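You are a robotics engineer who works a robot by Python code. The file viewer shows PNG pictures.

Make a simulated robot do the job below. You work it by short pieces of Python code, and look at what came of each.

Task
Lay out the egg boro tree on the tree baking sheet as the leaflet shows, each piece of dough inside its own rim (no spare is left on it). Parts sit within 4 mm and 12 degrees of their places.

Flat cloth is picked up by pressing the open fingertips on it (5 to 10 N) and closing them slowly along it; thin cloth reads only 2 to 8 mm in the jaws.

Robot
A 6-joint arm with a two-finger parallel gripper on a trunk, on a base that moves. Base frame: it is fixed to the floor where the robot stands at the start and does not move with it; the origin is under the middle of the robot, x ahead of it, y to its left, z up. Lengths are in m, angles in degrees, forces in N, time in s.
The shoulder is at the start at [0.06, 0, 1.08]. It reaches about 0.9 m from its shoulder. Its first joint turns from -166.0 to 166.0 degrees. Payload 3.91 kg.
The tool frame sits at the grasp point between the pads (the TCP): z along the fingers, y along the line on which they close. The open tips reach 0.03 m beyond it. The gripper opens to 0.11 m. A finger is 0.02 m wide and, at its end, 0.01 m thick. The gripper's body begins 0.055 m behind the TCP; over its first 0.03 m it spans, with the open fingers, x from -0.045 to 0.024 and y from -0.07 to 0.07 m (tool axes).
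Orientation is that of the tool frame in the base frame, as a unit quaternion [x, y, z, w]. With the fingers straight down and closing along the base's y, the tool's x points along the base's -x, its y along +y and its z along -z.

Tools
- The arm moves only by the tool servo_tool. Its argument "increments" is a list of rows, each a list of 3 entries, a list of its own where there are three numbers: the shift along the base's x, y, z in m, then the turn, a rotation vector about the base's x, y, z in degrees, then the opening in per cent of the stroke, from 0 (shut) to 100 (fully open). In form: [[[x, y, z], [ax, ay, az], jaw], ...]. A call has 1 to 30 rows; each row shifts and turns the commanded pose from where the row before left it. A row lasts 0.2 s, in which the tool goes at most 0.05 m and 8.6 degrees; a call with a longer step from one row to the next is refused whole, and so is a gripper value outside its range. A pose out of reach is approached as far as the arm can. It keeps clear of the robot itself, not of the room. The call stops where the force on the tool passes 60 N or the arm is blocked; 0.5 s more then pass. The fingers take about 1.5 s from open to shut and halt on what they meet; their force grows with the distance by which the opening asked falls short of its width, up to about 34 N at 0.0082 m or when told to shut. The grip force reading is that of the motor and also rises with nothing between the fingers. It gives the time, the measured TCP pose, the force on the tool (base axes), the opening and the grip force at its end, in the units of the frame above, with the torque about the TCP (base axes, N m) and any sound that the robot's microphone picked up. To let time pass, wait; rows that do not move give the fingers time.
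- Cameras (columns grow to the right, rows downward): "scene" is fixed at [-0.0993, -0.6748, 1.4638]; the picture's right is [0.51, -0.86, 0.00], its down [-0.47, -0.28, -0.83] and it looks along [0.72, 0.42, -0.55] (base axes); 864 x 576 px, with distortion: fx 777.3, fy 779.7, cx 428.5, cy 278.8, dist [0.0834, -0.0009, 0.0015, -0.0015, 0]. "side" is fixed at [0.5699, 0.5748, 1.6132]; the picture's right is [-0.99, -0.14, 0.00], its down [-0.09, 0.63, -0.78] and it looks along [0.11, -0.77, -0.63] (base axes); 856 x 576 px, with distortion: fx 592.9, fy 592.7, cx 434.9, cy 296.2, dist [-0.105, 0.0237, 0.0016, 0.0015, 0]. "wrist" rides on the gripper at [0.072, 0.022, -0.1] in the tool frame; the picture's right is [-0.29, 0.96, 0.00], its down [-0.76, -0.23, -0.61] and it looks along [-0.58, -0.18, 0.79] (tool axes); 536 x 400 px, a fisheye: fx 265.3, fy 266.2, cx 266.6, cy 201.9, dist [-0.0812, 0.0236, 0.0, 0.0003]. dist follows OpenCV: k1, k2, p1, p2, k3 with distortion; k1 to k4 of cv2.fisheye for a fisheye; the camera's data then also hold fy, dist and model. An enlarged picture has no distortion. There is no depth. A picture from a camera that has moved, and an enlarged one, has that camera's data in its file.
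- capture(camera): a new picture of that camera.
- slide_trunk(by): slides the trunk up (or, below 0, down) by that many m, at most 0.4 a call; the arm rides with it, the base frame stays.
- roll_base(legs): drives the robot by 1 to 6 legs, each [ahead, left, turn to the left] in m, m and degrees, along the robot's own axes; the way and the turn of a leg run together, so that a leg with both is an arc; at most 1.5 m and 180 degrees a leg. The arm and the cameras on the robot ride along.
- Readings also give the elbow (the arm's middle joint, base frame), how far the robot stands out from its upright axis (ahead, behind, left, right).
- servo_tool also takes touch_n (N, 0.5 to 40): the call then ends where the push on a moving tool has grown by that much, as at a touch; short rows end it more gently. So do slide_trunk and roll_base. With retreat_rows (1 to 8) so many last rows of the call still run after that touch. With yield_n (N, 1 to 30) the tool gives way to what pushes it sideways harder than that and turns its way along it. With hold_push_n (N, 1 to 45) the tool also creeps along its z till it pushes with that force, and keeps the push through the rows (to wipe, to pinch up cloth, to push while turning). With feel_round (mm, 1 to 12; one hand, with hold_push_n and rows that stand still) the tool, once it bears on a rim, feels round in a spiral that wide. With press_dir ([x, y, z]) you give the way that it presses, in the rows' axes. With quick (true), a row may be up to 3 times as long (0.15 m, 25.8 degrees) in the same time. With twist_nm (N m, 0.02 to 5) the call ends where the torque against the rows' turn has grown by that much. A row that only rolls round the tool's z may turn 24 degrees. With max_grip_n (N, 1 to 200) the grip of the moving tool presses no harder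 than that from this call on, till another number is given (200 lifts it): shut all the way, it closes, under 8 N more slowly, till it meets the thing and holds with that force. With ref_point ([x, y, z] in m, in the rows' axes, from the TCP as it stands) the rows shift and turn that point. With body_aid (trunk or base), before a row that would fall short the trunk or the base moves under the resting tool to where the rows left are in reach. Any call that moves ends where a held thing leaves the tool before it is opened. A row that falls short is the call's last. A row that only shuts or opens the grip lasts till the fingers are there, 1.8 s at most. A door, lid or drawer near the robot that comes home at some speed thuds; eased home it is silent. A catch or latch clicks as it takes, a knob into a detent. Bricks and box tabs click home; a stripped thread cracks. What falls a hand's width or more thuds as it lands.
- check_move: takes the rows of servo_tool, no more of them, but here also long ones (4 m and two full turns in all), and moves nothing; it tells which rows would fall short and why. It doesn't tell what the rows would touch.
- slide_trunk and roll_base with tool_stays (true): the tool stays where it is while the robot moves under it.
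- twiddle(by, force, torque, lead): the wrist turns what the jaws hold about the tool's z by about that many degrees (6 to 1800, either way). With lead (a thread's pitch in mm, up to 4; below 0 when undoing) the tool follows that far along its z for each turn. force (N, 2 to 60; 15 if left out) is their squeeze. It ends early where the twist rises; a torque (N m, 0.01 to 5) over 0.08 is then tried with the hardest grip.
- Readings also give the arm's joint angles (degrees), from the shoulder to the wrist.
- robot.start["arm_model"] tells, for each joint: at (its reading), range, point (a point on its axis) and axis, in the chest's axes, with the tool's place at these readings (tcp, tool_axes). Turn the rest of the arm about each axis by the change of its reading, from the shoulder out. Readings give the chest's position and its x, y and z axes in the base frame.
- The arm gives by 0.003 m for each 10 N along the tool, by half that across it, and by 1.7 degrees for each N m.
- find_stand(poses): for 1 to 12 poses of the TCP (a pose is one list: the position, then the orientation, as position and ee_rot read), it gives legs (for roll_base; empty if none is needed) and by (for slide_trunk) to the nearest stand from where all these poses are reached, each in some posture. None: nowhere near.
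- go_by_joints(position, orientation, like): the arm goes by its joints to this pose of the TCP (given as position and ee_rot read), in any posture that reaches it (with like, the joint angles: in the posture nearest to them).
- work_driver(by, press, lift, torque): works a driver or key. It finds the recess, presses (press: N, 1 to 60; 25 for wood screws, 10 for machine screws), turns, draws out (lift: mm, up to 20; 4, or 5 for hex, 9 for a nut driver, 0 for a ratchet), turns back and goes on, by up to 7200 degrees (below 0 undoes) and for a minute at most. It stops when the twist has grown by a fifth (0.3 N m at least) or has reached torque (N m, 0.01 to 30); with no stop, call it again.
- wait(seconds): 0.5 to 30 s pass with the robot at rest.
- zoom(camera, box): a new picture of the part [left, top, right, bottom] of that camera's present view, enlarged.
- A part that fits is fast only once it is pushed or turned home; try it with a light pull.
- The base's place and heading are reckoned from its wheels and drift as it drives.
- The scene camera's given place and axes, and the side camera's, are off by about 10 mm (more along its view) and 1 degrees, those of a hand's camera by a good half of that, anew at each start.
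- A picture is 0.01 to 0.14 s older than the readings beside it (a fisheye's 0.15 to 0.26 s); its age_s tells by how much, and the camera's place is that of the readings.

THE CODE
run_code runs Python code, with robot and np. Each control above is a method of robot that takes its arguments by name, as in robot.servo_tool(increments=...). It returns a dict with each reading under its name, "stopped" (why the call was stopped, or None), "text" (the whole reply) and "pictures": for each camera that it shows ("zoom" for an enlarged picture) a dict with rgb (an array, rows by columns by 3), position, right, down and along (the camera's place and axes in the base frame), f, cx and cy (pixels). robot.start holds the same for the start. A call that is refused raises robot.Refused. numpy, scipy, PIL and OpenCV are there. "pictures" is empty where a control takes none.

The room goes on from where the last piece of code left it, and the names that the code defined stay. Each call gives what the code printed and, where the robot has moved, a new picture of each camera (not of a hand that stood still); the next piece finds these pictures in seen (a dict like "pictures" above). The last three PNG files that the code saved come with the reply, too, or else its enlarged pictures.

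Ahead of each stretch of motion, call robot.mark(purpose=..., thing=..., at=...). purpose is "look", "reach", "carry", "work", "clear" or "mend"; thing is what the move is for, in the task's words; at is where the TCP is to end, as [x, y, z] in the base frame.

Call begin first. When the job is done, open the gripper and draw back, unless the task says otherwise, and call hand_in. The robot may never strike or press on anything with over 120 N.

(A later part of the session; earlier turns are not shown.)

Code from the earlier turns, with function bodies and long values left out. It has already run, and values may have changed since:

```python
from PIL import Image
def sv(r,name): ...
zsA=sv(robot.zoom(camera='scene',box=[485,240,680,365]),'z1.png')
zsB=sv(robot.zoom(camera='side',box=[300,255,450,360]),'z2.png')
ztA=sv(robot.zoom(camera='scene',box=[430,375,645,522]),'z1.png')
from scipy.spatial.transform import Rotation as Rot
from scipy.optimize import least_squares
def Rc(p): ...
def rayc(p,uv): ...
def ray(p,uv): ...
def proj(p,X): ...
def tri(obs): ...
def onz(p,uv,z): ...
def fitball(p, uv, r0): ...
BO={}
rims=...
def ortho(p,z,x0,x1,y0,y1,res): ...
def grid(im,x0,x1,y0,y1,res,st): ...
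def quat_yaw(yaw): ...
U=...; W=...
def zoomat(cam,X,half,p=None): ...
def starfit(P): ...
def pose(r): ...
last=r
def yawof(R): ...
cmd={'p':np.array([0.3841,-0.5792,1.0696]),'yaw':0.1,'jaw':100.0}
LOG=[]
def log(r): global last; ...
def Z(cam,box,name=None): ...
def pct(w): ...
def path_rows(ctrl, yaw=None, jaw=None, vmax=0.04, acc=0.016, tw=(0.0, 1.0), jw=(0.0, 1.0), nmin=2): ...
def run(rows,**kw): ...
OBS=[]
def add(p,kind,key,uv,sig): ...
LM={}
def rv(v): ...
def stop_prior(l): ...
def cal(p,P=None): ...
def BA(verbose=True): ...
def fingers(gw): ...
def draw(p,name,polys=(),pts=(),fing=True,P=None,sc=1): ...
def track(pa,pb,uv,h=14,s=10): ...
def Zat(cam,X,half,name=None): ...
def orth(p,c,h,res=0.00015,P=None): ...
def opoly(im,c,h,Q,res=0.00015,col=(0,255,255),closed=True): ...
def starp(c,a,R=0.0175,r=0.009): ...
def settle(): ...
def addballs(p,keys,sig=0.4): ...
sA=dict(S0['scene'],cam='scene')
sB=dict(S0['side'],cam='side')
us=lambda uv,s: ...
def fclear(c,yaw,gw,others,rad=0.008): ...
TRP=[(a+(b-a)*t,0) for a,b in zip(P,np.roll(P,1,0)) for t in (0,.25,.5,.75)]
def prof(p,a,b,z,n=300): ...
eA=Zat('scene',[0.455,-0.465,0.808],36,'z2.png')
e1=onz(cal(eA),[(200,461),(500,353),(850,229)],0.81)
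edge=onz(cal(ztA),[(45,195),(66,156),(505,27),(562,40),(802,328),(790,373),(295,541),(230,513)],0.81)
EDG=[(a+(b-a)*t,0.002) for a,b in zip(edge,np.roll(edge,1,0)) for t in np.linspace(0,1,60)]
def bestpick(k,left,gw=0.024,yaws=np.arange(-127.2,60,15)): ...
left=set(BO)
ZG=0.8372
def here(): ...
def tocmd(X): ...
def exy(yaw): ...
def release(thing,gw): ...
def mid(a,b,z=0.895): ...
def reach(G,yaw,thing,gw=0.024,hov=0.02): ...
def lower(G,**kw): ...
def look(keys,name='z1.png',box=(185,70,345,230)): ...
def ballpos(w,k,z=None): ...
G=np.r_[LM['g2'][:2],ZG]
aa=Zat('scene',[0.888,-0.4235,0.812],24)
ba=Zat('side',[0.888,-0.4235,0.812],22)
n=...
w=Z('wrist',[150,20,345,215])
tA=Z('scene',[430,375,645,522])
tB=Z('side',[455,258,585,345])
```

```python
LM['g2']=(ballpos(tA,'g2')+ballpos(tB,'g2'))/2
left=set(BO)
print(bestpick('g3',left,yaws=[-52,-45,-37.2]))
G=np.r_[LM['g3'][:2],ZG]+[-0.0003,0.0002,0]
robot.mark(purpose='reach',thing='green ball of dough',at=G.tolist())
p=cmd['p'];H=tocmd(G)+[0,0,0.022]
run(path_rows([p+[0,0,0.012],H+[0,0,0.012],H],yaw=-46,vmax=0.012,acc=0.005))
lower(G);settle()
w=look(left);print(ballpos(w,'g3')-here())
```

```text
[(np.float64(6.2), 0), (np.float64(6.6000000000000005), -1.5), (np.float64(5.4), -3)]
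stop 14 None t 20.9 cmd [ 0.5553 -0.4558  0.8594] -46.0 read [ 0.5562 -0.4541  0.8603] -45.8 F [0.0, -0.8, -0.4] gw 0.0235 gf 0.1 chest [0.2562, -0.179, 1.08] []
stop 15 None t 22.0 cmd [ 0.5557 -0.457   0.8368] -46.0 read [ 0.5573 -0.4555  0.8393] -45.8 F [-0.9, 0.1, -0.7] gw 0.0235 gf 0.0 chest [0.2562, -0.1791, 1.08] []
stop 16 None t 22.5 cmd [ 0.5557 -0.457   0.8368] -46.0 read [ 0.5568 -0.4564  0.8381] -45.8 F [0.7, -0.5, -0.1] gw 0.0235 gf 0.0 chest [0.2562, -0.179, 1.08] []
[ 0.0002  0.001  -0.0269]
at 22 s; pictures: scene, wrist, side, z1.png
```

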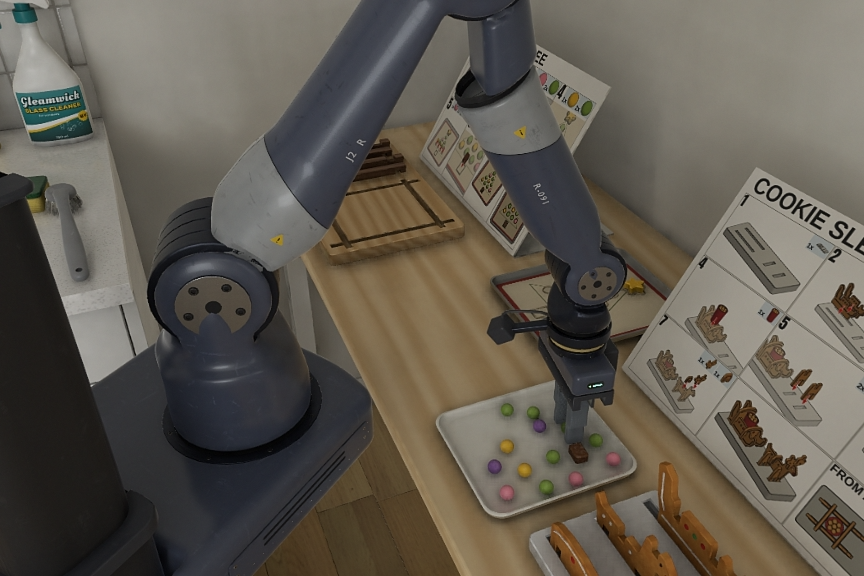

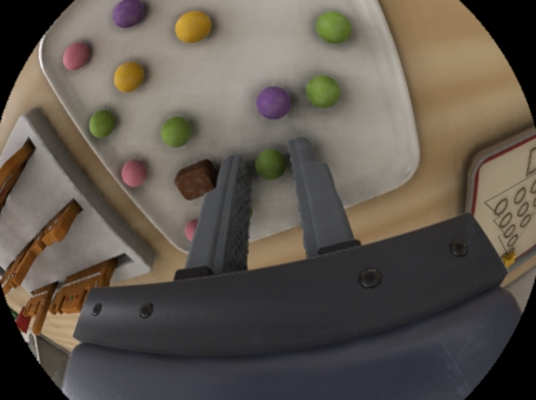

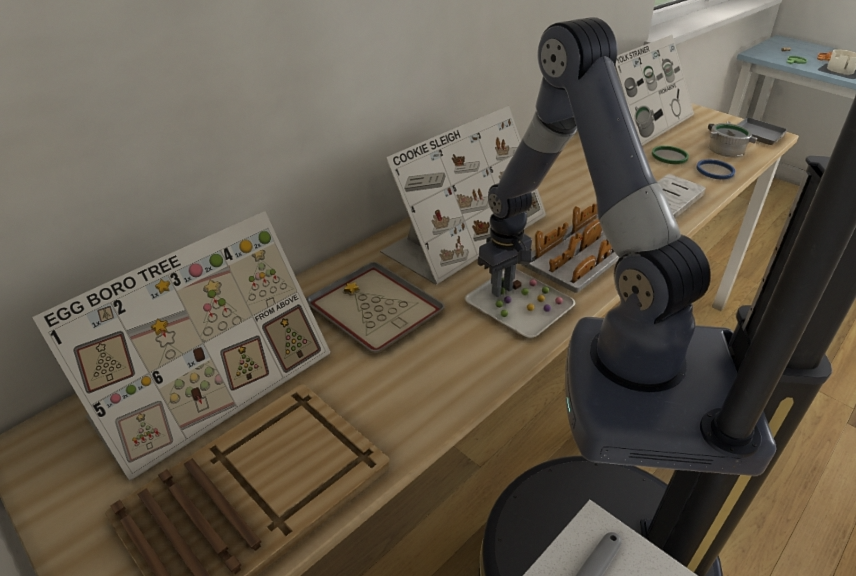

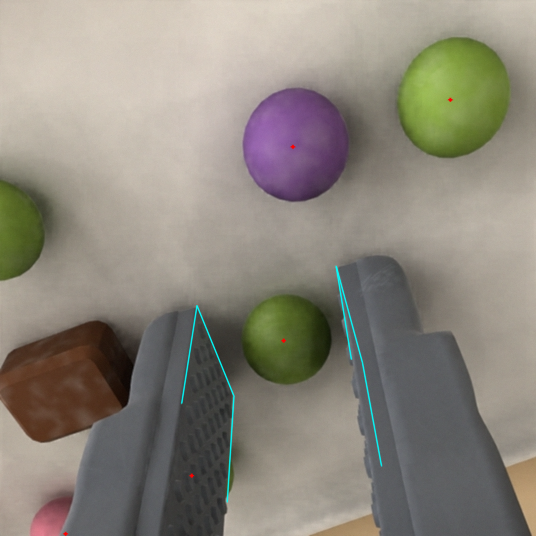

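```python
def mid(a,b,z=0.925):
    m=(a+b)/2+0.04*U-0.03*W;m[2]=z;return m
def arc(H,yaw,jaw=None):
    p=cmd['p']
    rows=path_rows([p+[0,0,0.05],p+[0,0,0.085],mid(p,H),H+[0,0,0.05],H+[0,0,0.025],H],yaw=yaw,jaw=jaw,tw=(0.09,0.97),jw=(0.12,0.5),vmax=0.036,acc=0.009)
    ck=robot.check_move(increments=rows)['text']
    assert 'every row is in reach' in ck,ck
    return run(rows)
def reach(G,yaw,thing,gw=0.024,hov=0.032):
    robot.mark(purpose='reach',thing=thing,at=[float(v) for v in G])
    return arc(np.array(G)-[0.001,0.0005,0]+[0,0,hov],yaw,pct(gw))
def lower(G,**kw):
    T=tocmd(G);h=cmd['p'][2]-T[2]
    return run(path_rows([T+[0,0,h*0.9],T+[0,0,h*0.6],T],vmax=0.008,acc=0.004),**kw)
ZS=0.8121;held={}
def grip(X):
    tp,tR=stop_prior(LOG[-1]);o=(X-tp)@tR;o[1]=0;held['o']=o
    r=run([[[0,0,0],[0,0,0],0.0]],max_grip_n=8);print('in hand',o)
    assert 0.012<r['gripper_width']<0.018
def placepos(rim,yaw): return np.r_[LM[rim][:2],ZS]-Rot.from_quat(quat_yaw(yaw)).apply(held['o'])
def carry(rim,yaw,thing,hov=0.028):
    T=placepos(rim,yaw);robot.mark(purpose='carry',thing=thing,at=T.tolist())
    arc(T-[0.002,0,0.001]+[0,0,hov],yaw);settle()
def inhand(name='z1.png'):
    tp,tR=stop_prior(LOG[-1]);LM['h']=tp+tR@held['o']
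    w=Z('wrist',(185,50,365,230));a=Zat('scene',LM['h']-[0,0,0.012],30);b=Zat('side',LM['h']-[0,0,0.012],24)
    for p,n in ((w,'z1.png'),(a,'z2.png'),(b,'z3.png')):
        print(p['cam'],ballpos(p,'h')-LM['h']);draw(p,n,pts=[LM[k] for k in rims]+[LM['h']],fing=False)
    del LM['h']
grip(ballpos(w,'g3'))
carry('r1',-40,'green ball of dough');inhand()
```

```text
stop 17 None t 23.5 cmd [ 0.5557 -0.457   0.8368] -46.0 read [ 0.5573 -0.4564  0.8378] -45.9 F [0.5, 0.0, -0.3] gw 0.0145 gf 7.8 chest [0.2562, -0.1791, 1.08] []
in hand [0.0006 0.     0.0269]
stop 18 None t 27.4 cmd [ 0.8555 -0.4004  0.866 ] -40.0 read [ 0.8587 -0.4001  0.867 ] -40.2 F [-0.2, -0.1, 1.1] gw 0.0145 gf 8.3 chest [0.2574, -0.1773, 1.0788] []
stop 19 None t 27.9 cmd [ 0.8555 -0.4004  0.866 ] -40.0 read [ 0.8586 -0.4     0.867 ] -40.2 F [-0.5, 0.1, 0.0] gw 0.0145 gf 8.2 chest [0.2574, -0.1773, 1.0788] []
wrist [-0.0002  0.0001  0.    ]
scene [-0.0021 -0.0002  0.    ]
side [-0.0007 -0.0001  0.    ]
at 28 s; pictures: scene, wrist, side, z1.png, z2.png, z3.png
```

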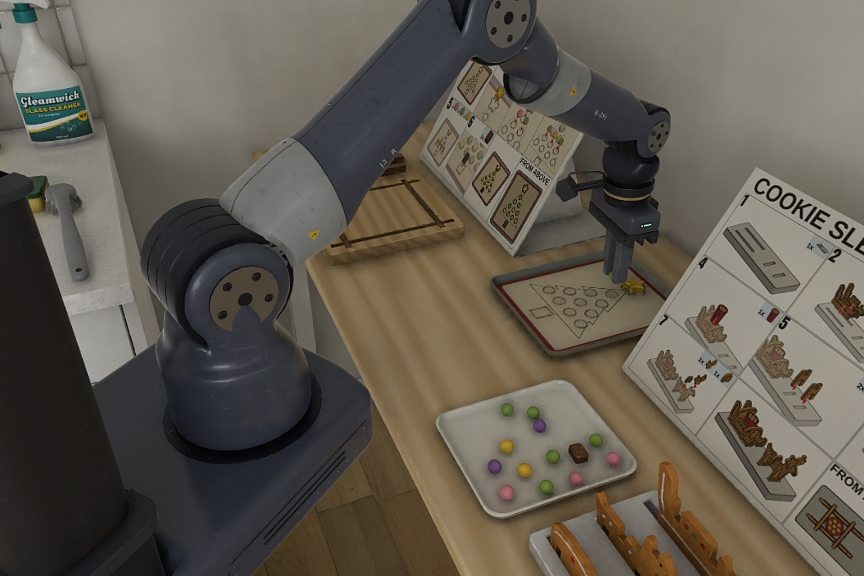

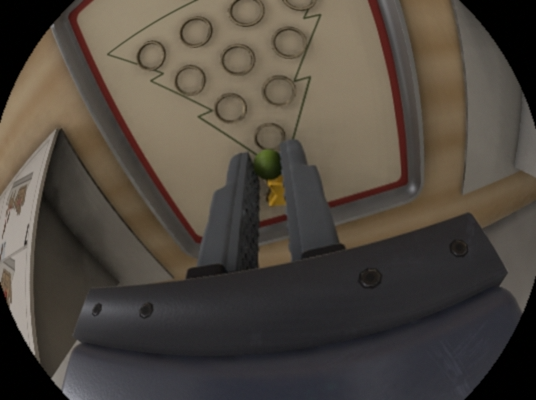

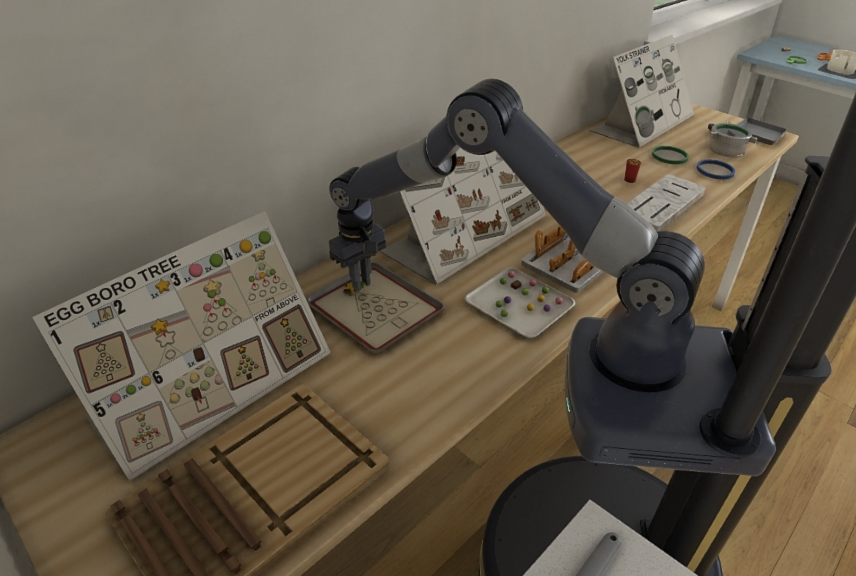

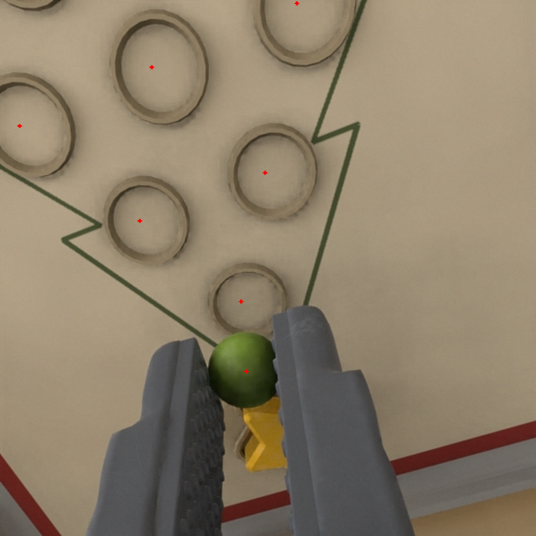

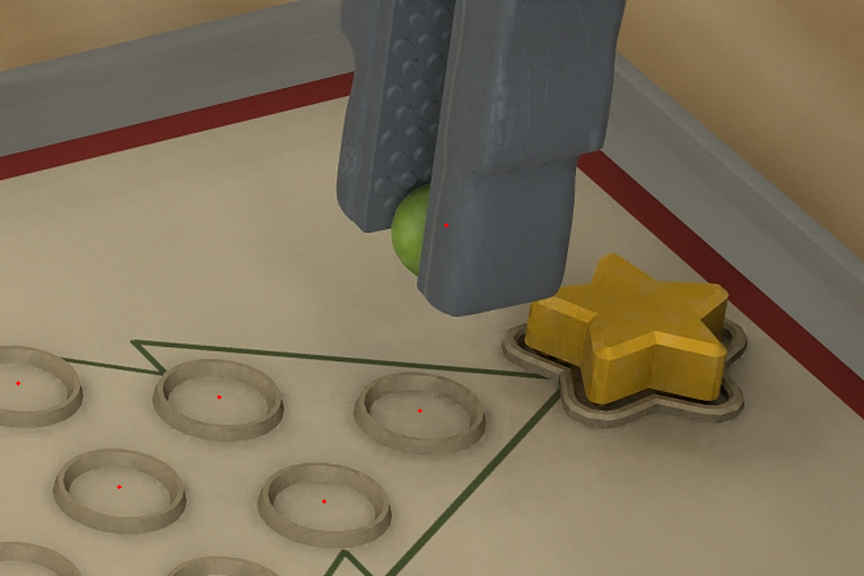

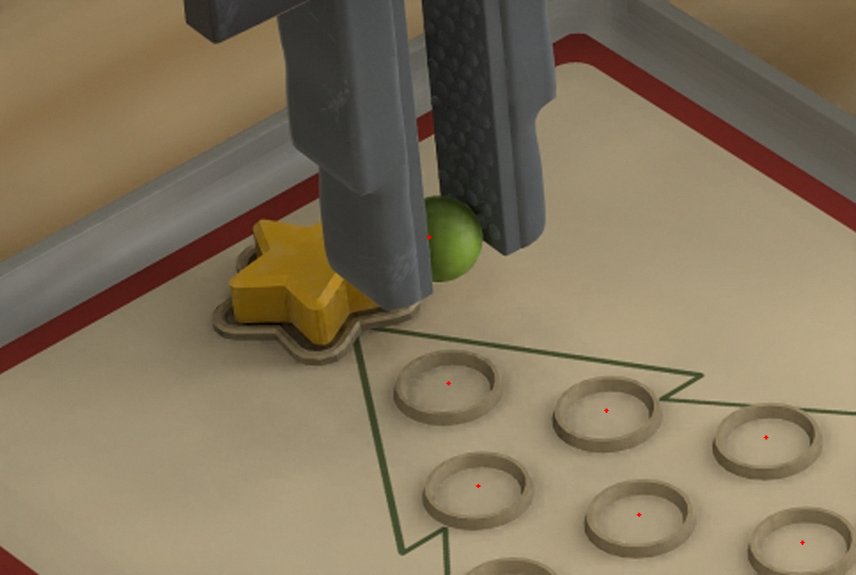

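```python
from scipy.ndimage import map_coordinates
ZM=0.8042
poly=onz(cal(zsB),[(320,205),(341,307),(361,297),(365,371),(385,360),(382,439),(665,262),(556,256),(571,246),(461,237),(478,227),(320,205)],ZM)
def sample(p,P):
    uv=proj(cal(p),P.reshape(-1,3));im=np.asarray(p['rgb']).astype(float)
    return np.stack([map_coordinates(im[...,k],[uv[:,1],uv[:,0]],order=1,cval=0) for k in range(3)],1).reshape(P.shape)
def linepts(p,a,b,rng=0.004):
    L=np.linalg.norm(b-a);t=(b-a)/L;n=np.array([-t[1],t[0],0]);s=np.arange(0.003,L-0.003,0.001);o=np.arange(-rng,rng+1e-9,0.00005)
    C=a+s[:,None]*t;V=sample(p,C[:,None]+o[None,:,None]*n);out=[]
    for c,v in zip(C,V):
        g=(v[:,1]-v[:,0])/(v[:,1]+v[:,0]+1);bg=np.median(g);m=(g-bg>0.045)&(v[:,0]<0.75*np.percentile(v[:,0],75))
        if v.min()<3 or bg>-0.02 or not 6<=m.sum()<=30: continue
        i=np.where(m)[0]
        if i[-1]-i[0]>32 or i[0]==0 or i[-1]==len(o)-1: continue
        out.append((c,n,np.average(o[m],weights=(g-bg)[m])))
    return out
SEG=[]
for a,b in zip(poly[:-1],poly[1:]):
    if np.linalg.norm(b-a)<0.015: continue
    fits=[]
    for p in (zsA,zsB):
        pts=linepts(p,a,b,0.003)
        if len(pts)>8: fits.append(np.polyfit([np.linalg.norm(c-a)/np.linalg.norm(b-a) for c,n,o in pts],[o for c,n,o in pts],1));n=pts[0][1]
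    print(len(pts),np.array(fits)*1000);f=np.mean(fits,0);SEG.append((a+n*f[1],b+n*(f[0]+f[1])))
def sheet_off(at,ws=None):
    ws=ws or [Z('wrist',b) for b in ((90,0,290,200),(250,0,450,200),(90,100,270,280),(260,80,440,260))]
    pts=[x for w in ws for a,b in SEG for x in linepts(w,a,b)]
    C=np.array([x[0] for x in pts])[:,:2]-at[:2];N=np.array([x[1] for x in pts])[:,:2];O=np.array([x[2] for x in pts])
    A=np.c_[N,N[:,1]*C[:,0]-N[:,0]*C[:,1],(N*C).sum(1)]
    s=least_squares(lambda x:np.r_[(A@x-O)/0.0002,x[2]/0.003,x[3]/0.005],np.zeros(4),loss='soft_l1',x_scale=0.001)
    print('outline: n',len(pts),'shift mm',s.x[:2]*1000,'rot',round(np.degrees(s.x[2]),2),'scale',round(s.x[3],4),'res mm',round(np.median(np.abs(A@s.x-O))*1000,3))
    return np.r_[s.x[:2],0]
d=sheet_off(LM['r1'])
Image.fromarray(np.zeros((8,8,3),np.uint8)).save('z1.png')
```

```text
58 [[ 0.6988 -0.9547]
 [ 0.5266 -0.845 ]]
29 [[-0.0512 -0.3058]]
18 [[ 0.1192 -0.2439]]
1 [[ 0.4619 -0.5732]]
0 [[ 1.3384 -0.8233]]
0 [[ 0.5804 -0.3652]]
0 [[-0.4014 -0.5885]]
outline: n 365 shift mm [1.417  0.2473] rot -0.03 scale 0.0002 res mm 0.028
at 28 s; pictures: z1.png
```

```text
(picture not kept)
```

```python
lower(placepos('r1',-40)+d+[0,0,-0.0003]);r=settle();print(r['mean force'])
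d2=sheet_off(LM['r1']);print('ball - rim',here()-placepos('r1',-40)-d2)
inhand()
```

```text
stop 20 None t 29.3 cmd [ 0.856  -0.4002  0.838 ] -40.0 read [ 0.8571 -0.4006  0.8376] -40.2 F [0.1, -0.5, 0.4] gw 0.0145 gf 7.9 chest [0.2574, -0.1773, 1.0788] []
stop 21 None t 29.8 cmd [ 0.856  -0.4002  0.838 ] -40.0 read [ 0.8572 -0.4007  0.8379] -40.2 F [-1.0, 1.1, -0.4] gw 0.0145 gf 8.0 chest [0.2574, -0.1773, 1.0788] []
[-0.19, 0.38, -0.26]
outline: n 346 shift mm [0.3278 0.034 ] rot -0.04 scale -0.0031 res mm 0.034
ball - rim [-0.0008 -0.0001 -0.0007]
wrist [-0.0002  0.0001  0.    ]
scene [-0.0009 -0.0006  0.    ]
side [-0.001 -0.     0.   ]
at 30 s; pictures: scene, wrist, side, z1.png, z2.png, z3.png
```

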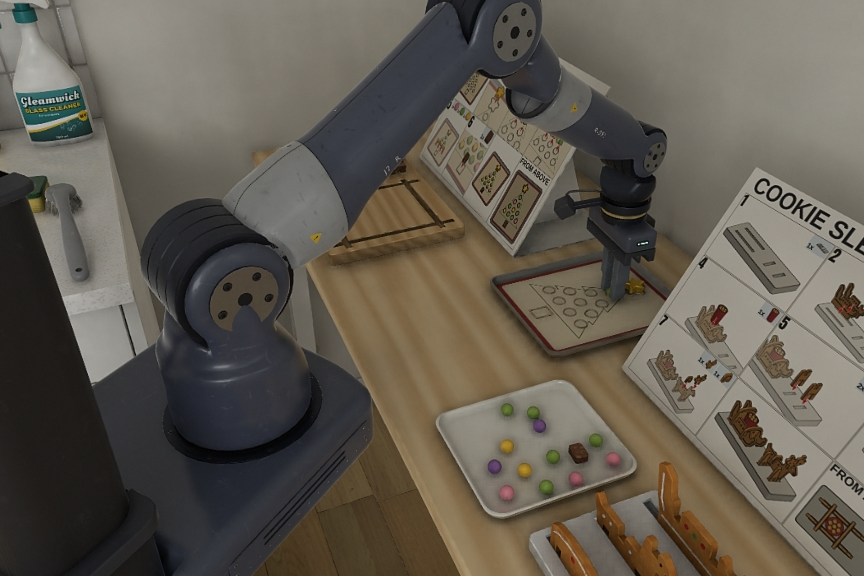

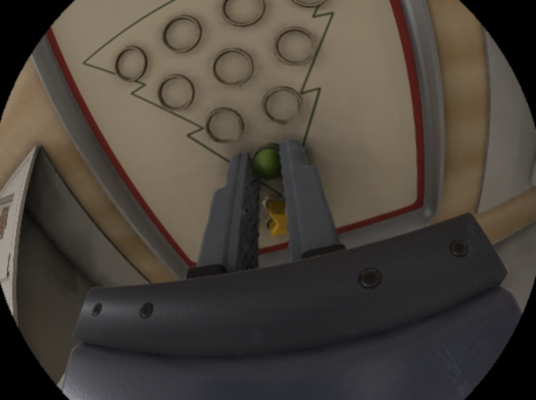

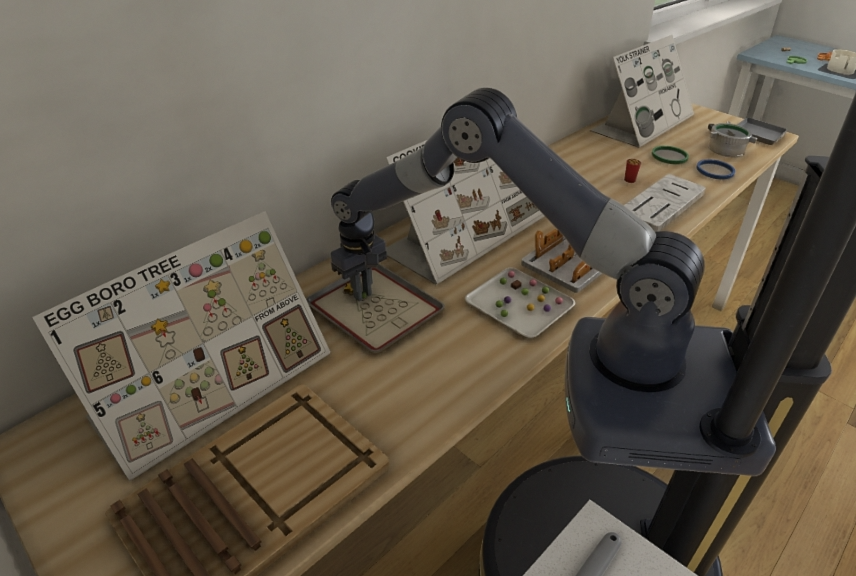

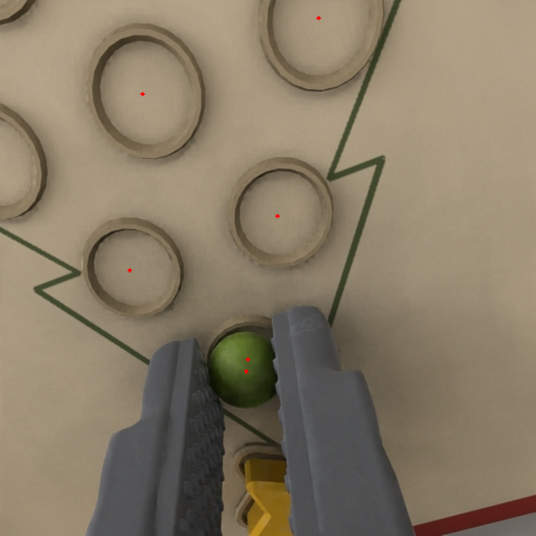

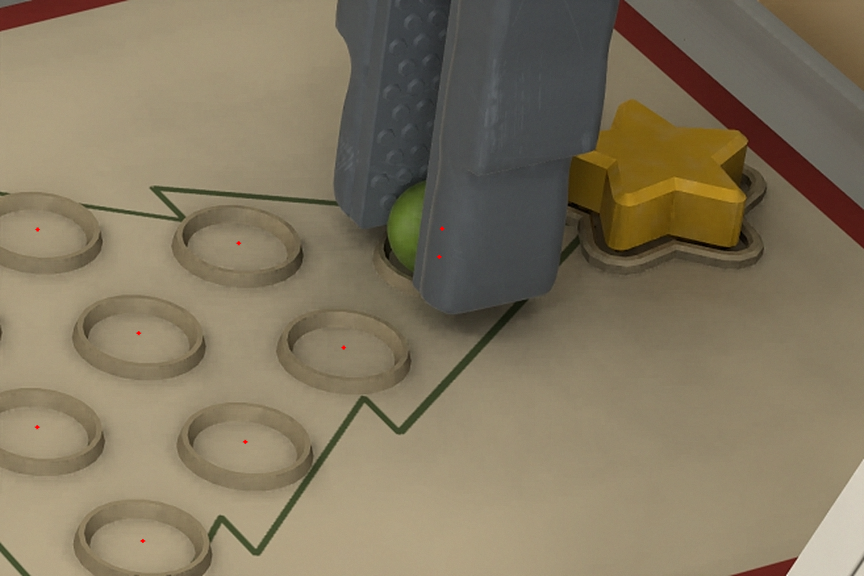

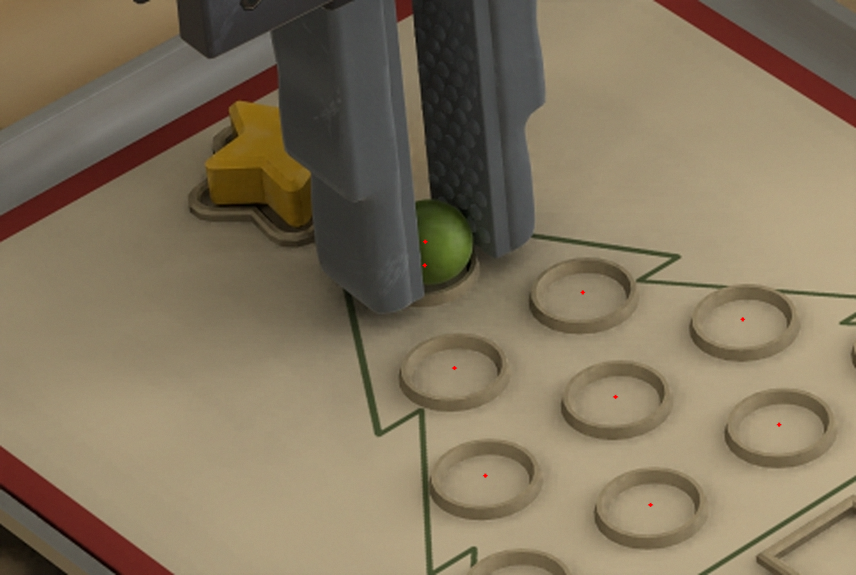

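```python
left.discard('g3');placed=['r1']
def tray_off(k):
    w=Z('wrist',(170,40,370,240));X=ballpos(w,k);print(k,'seen - model mm',(X-LM[k])*1000);draw(w,'z1.png',[np.r_[edge,edge[:1]]],pts=[LM[j] for j in left]);return X-LM[k]
def check_sheet():
    a=Z('scene',[520,262,664,346]);b=Z('side',[330,272,426,338]);out=[]
    for k in placed:
        A=ballpos(a,k,ZS);B=ballpos(b,k,ZS)
        X,e=tri([(cal(a),proj(cal(a),A)[0]),(cal(b),proj(cal(b),B)[0])]);print(k,'off mm',np.round((X-np.r_[LM[k][:2],ZS])*1000,1),'miss',round(e[0]*1000,2))
    draw(a,'z2.png',fing=False);draw(b,'z3.png',fing=False)
release('green ball of dough',0.0225)
G=np.r_[LM['g4'][:2],ZG]+0.001*U
reach(G,-37.2,'green ball of dough',gw=0.0225);settle()
d=tray_off('g4');check_sheet()
```

```text
stop 22 None t 30.4 cmd [ 0.856  -0.4002  0.838 ] -40.0 read [ 0.8583 -0.4002  0.839 ] -40.2 F [0.8, 0.1, 0.3] gw 0.0227 gf 0.0 chest [0.2574, -0.1773, 1.0788] []
stop 23 None t 34.5 cmd [ 0.5543 -0.4914  0.8692] -37.2 read [ 0.5575 -0.4909  0.8708] -37.2 F [0.8, 0.2, -0.1] gw 0.0227 gf 0.2 chest [0.2566, -0.1779, 1.0803] []
stop 24 None t 35.0 cmd [ 0.5543 -0.4914  0.8692] -37.2 read [ 0.5571 -0.4909  0.8703] -37.2 F [1.2, -0.8, -0.1] gw 0.0227 gf 0.2 chest [0.2566, -0.1779, 1.0803] []
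g4 seen - model mm [ 0.9044 -0.8439  0.    ]
r1 off mm [-0.5 -1.  -2.7] miss 0.54
at 35 s; pictures: scene, wrist, side, z1.png, z2.png, z3.png
```

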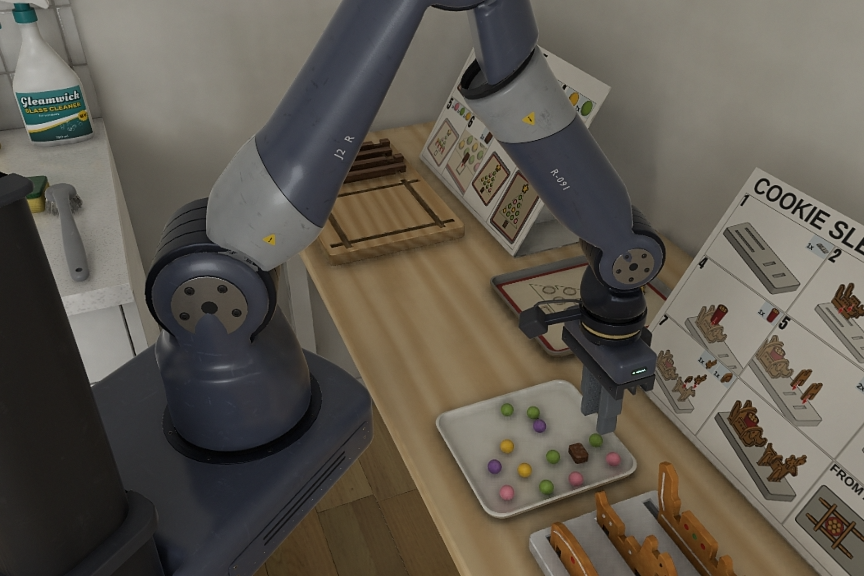

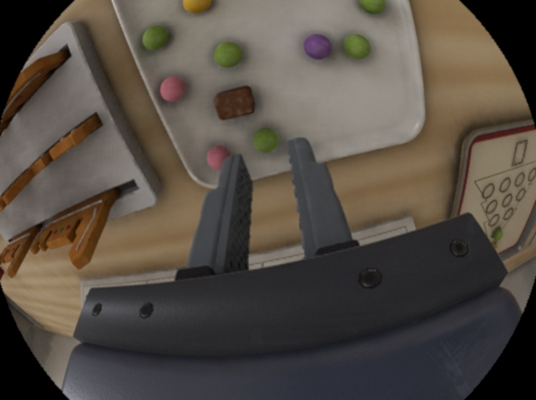

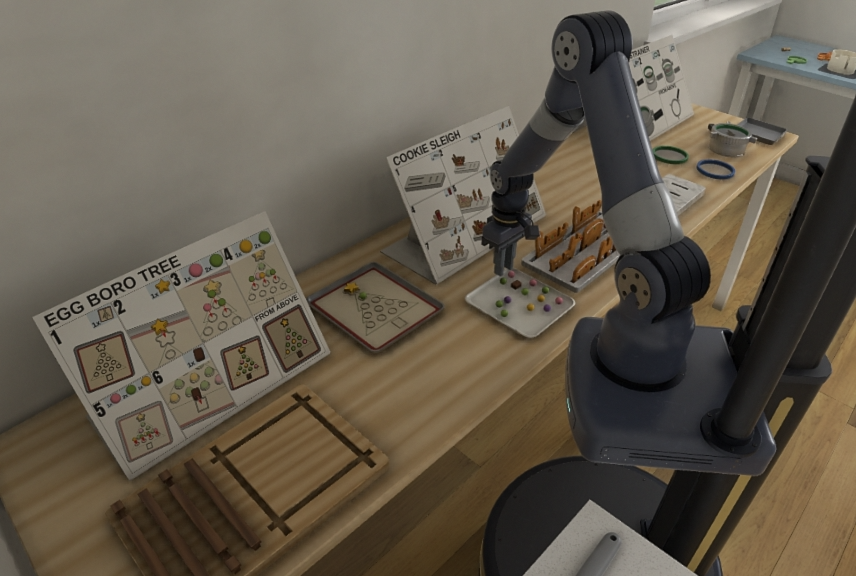

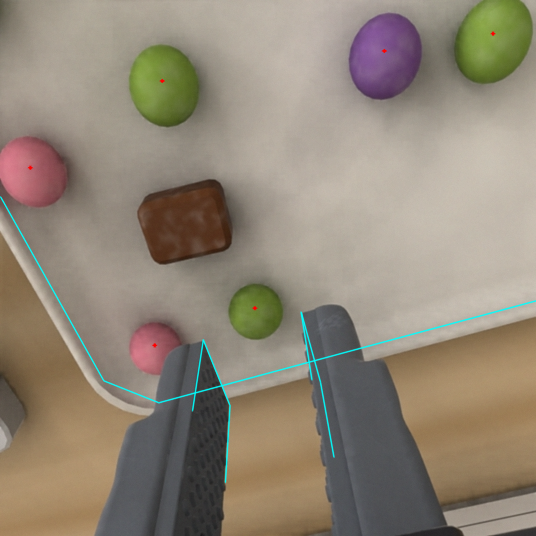

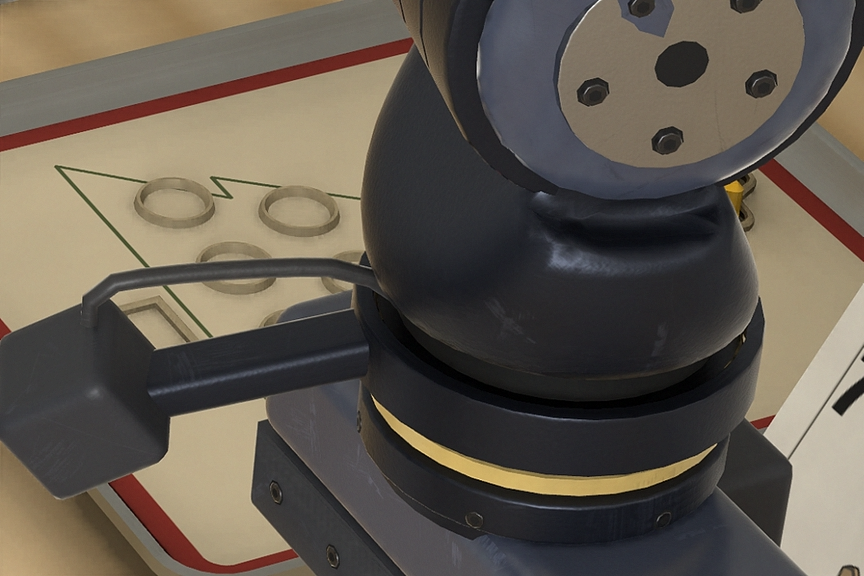

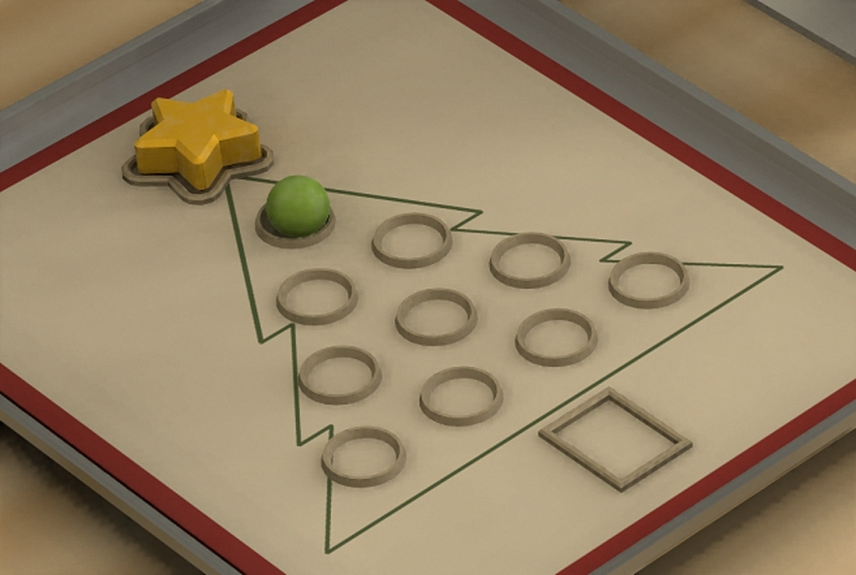

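```python
def tocmd(X):
    o=here()-cmd['p'];o[2]=0.4*o[2]+0.6*0.0005;return np.array(X)-o
def check_sheet():
    b=Z('side',[330,272,426,338])
    print({k:np.round((ballpos(b,k,ZS)-LM[k])[:2]*1000,1).tolist() for k in placed});draw(b,'z3.png',fing=False)
def down(k,G,d):
    lower(G+d);settle();w=look(left);X=ballpos(w,k);tp,tR=stop_prior(LOG[-1]);o=(X-tp)@tR;print('ball in tool mm',o*1000);return X,o
X,o=down('g4',G,d)
a=Zat('side',LM['g4'],20);draw(a,'z2.png',pts=[LM[j] for j in left])
```

```text
stop 25 None t 36.4 cmd [ 0.5537 -0.492   0.8365] -37.2 read [ 0.5562 -0.491   0.837 ] -37.2 F [-0.9, -0.8, 1.1] gw 0.0227 gf 0.0 chest [0.2566, -0.178, 1.0803] []
stop 26 None t 36.9 cmd [ 0.5537 -0.492   0.8365] -37.2 read [ 0.5561 -0.4908  0.8371] -37.2 F [-0.7, -0.1, -0.4] gw 0.0227 gf 0.0 chest [0.2566, -0.1779, 1.0803] []
ball in tool mm [ 1.5155 -0.4563 26.2872]
at 37 s; pictures: scene, wrist, side, z1.png, z2.png
```

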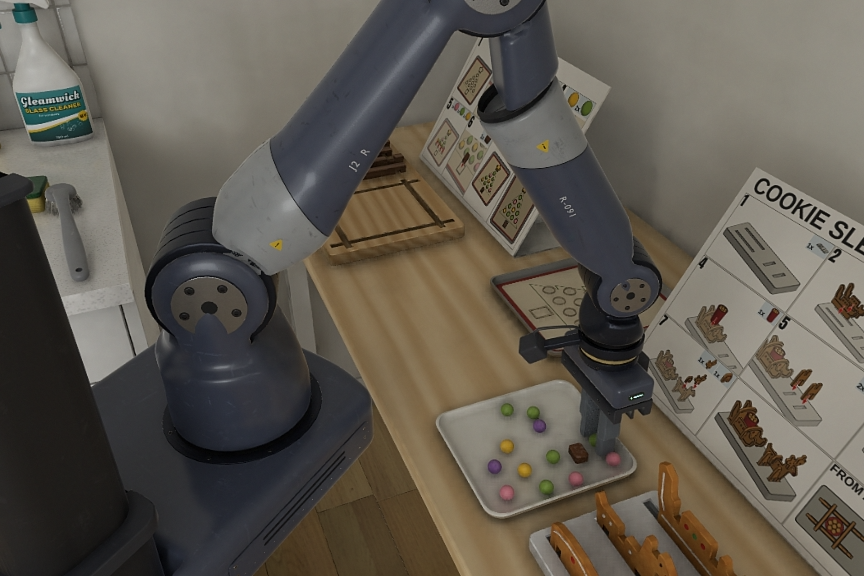

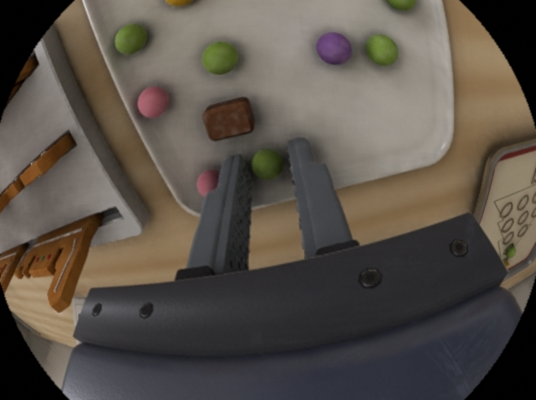

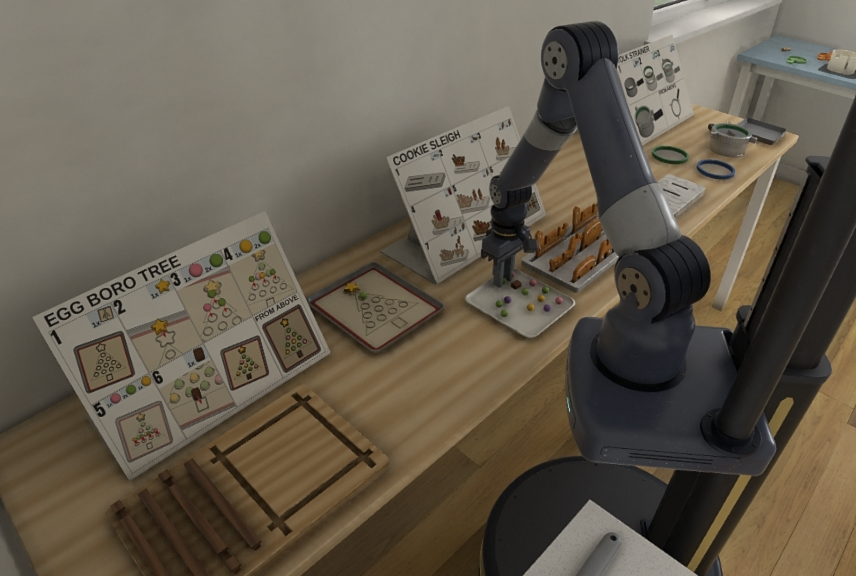

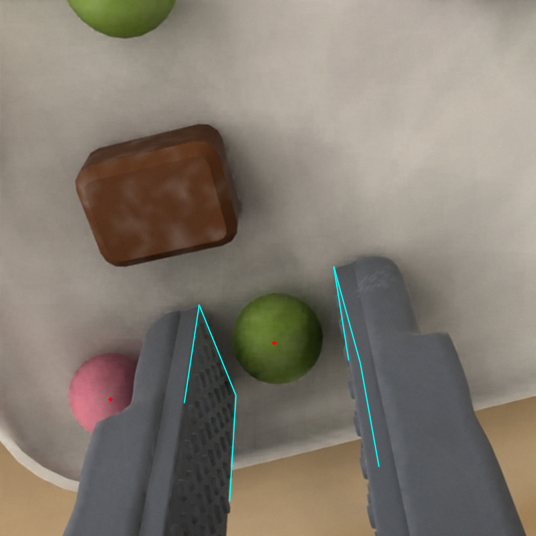

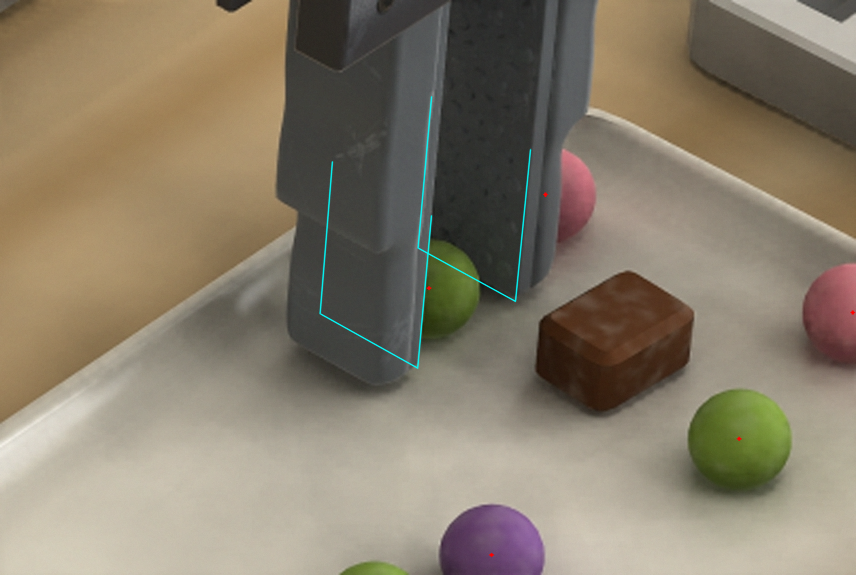

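```python
def put(k,X,rim,yaw,thing,gw=0.0225,bias=np.zeros(3)):
    grip(X);left.discard(k)
    carry(rim,yaw,thing)
    assert 0.012<last['gripper_width']<0.018
    tp,tR=stop_prior(LOG[-1]);LM['h']=tp+tR@held['o'];w=Z('wrist',(185,70,345,230));dh=ballpos(w,'h')-LM['h'];del LM['h'];print('slip mm',dh*1000)
    assert np.linalg.norm(dh)<0.002
    held['o']=held['o']+dh@tR
    d=sheet_off(LM[rim]);assert np.linalg.norm(d)<0.0035
    r=lower(placepos(rim,yaw)+d+bias+[0,0,-0.0003])
    e=here()-placepos(rim,yaw)-d;print('at rim mm',e*1000)
    assert np.linalg.norm(e)<0.003 and abs(r['ft_force'][2])<4
    release(thing,gw);placed.append(rim)
put('g4',X,'r22',-37.2,'green ball of dough')
print(bestpick('p1',left,0.0227,yaws=[-135,-127,-120,-112,-105,-97]))
yw=-124;G=np.r_[LM['p1'][:2],ZG]+0.001*W+0.0015*U
reach(G,yw,'pink ball of dough',gw=0.0225);settle()
d=tray_off('p1');check_sheet()
```

```text
stop 27 None t 38.0 cmd [ 0.5537 -0.492   0.8365] -37.2 read [ 0.5564 -0.4908  0.8373] -37.2 F [-0.1, -0.8, 1.8] gw 0.0149 gf 9.1 chest [0.2566, -0.1779, 1.0803] []
in hand [0.0015 0.     0.0263]
stop 28 None t 41.9 cmd [ 0.8257 -0.397   0.8654] -37.2 read [ 0.8265 -0.395   0.8651] -37.2 F [-0.1, 0.3, 0.5] gw 0.0149 gf 9.0 chest [0.259, -0.1785, 1.0799] []
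stop 29 None t 42.4 cmd [ 0.8257 -0.397   0.8654] -37.2 read [ 0.8266 -0.395   0.8651] -37.2 F [0.0, -0.7, 0.4] gw 0.0149 gf 9.3 chest [0.259, -0.1785, 1.0799] []
slip mm [0.0223 0.046  0.    ]
outline: n 312 shift mm [-0.4165  0.9388] rot 0.03 scale -0.0034 res mm 0.022
stop 30 None t 43.9 cmd [ 0.8263 -0.3979  0.8379] -37.2 read [ 0.8279 -0.3976  0.8391] -37.2 F [0.0, -0.8, 0.7] gw 0.0149 gf 9.3 chest [0.2591, -0.1785, 1.0799] []
at rim mm [ 0.3872 -1.2317  0.781 ]
stop 31 None t 44.5 cmd [ 0.8263 -0.3979  0.8379] -37.2 read [ 0.8268 -0.3978  0.8387] -37.2 F [-0.2, 0.3, 0.3] gw 0.0228 gf 0.1 chest [0.259, -0.1785, 1.0799] []
[(np.float64(3.0), -1.5), (np.float64(2.4), -3), (np.float64(1.6), -3), (np.float64(1.2), -3), (np.float64(1.0), -1.5), (np.float64(1.0999999999999999), -1.5)]
stop 32 None t 49.1 cmd [ 0.4328 -0.4372  0.8692] -124.0 read [ 0.435  -0.4358  0.8702] -123.7 F [0.1, 0.6, 0.5] gw 0.0228 gf 0.0 chest [0.2573, -0.1784, 1.0802] []
stop 33 None t 49.6 cmd [ 0.4328 -0.4372  0.8692] -124.0 read [ 0.4351 -0.436   0.8699] -123.7 F [-0.5, -0.1, 0.2] gw 0.0228 gf 0.0 chest [0.2573, -0.1784, 1.0802] []
p1 seen - model mm [0.8326 0.1576 0.    ]
{'r1': [-1.9, 2.9], 'r22': [-1.8, 2.5]}
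at 50 s; pictures: scene, wrist, side, z1.png, z3.png
```

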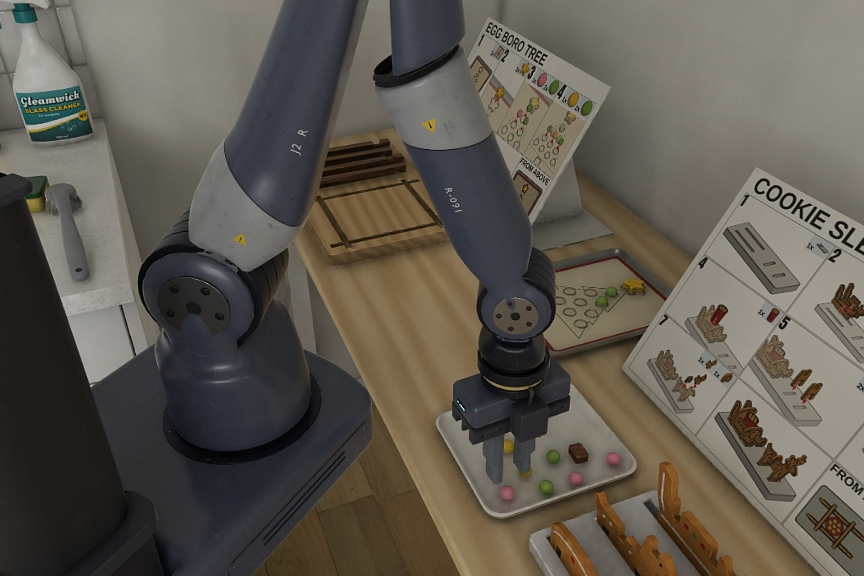

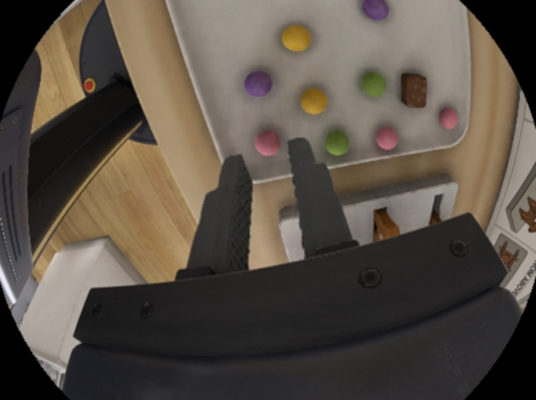

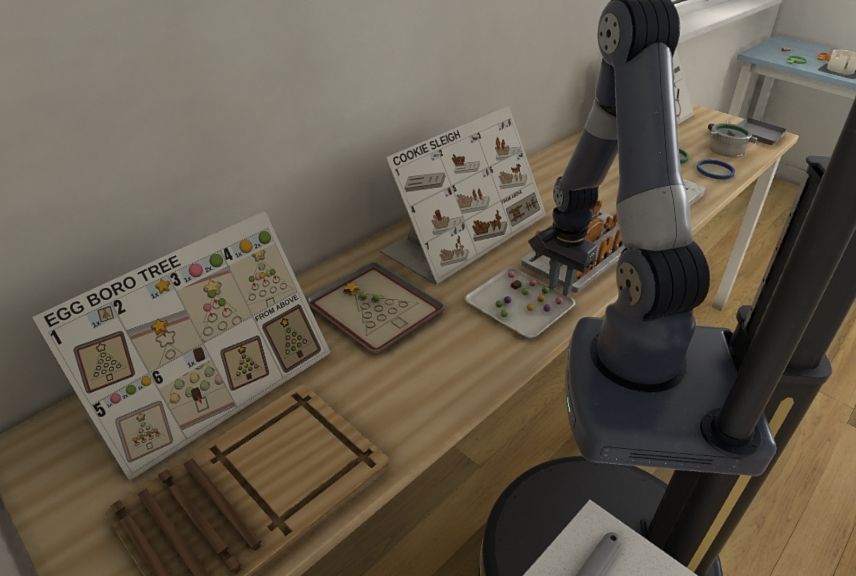

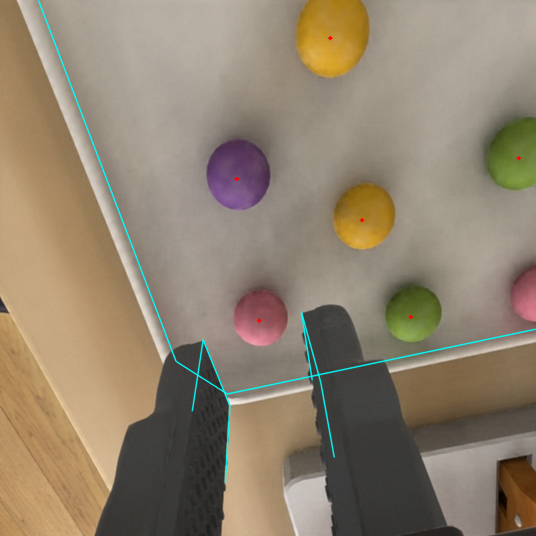

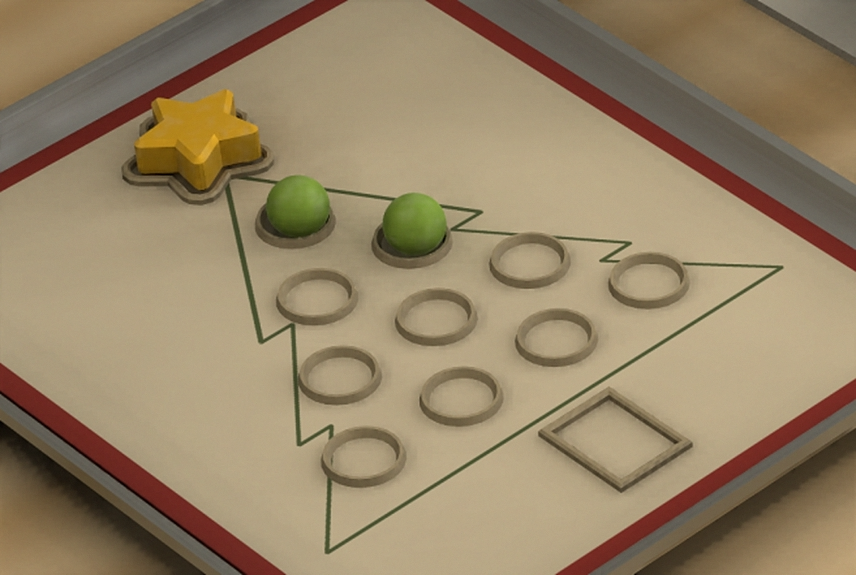

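```python
def tri_ball(k,names=(None,None)):
    a=Zat('scene',LM[k],18,names[0]);b=Zat('side',LM[k],15,names[1]);X=np.r_[LM[k][:2],ZS-0.001]
    for it in range(2):
        LM['h']=X;A=ballpos(a,'h');B=ballpos(b,'h');del LM['h']
        X,e=tri([(cal(a),proj(cal(a),A)[0]),(cal(b),proj(cal(b),B)[0])])
    print(k,'off mm',np.round((X-LM[k])[:2]*1000,1),'z',round(X[2],4),'miss',round(e[0]*1000,2));return a,b,X
tri_ball('r1');a,b,X=tri_ball('r22')
t=np.linspace(0,2*np.pi,60);circ=lambda c,r,z:np.c_[c[0]+r*np.cos(t),c[1]+r*np.sin(t),np.full(60,z)]
for p,n in ((a,'z1.png'),(b,'z2.png')): draw(p,n,[circ(LM[k],0.0105,0.8042) for k in rims]+[circ(LM[k],0.0093,0.807) for k in rims],pts=[X],fing=False)
```

```text
r1 off mm [-1.1  0.4] z 0.81 miss 0.08
r22 off mm [-0.9 -0.4] z 0.81 miss 0.1
at 50 s; pictures: z1.png, z2.png
```

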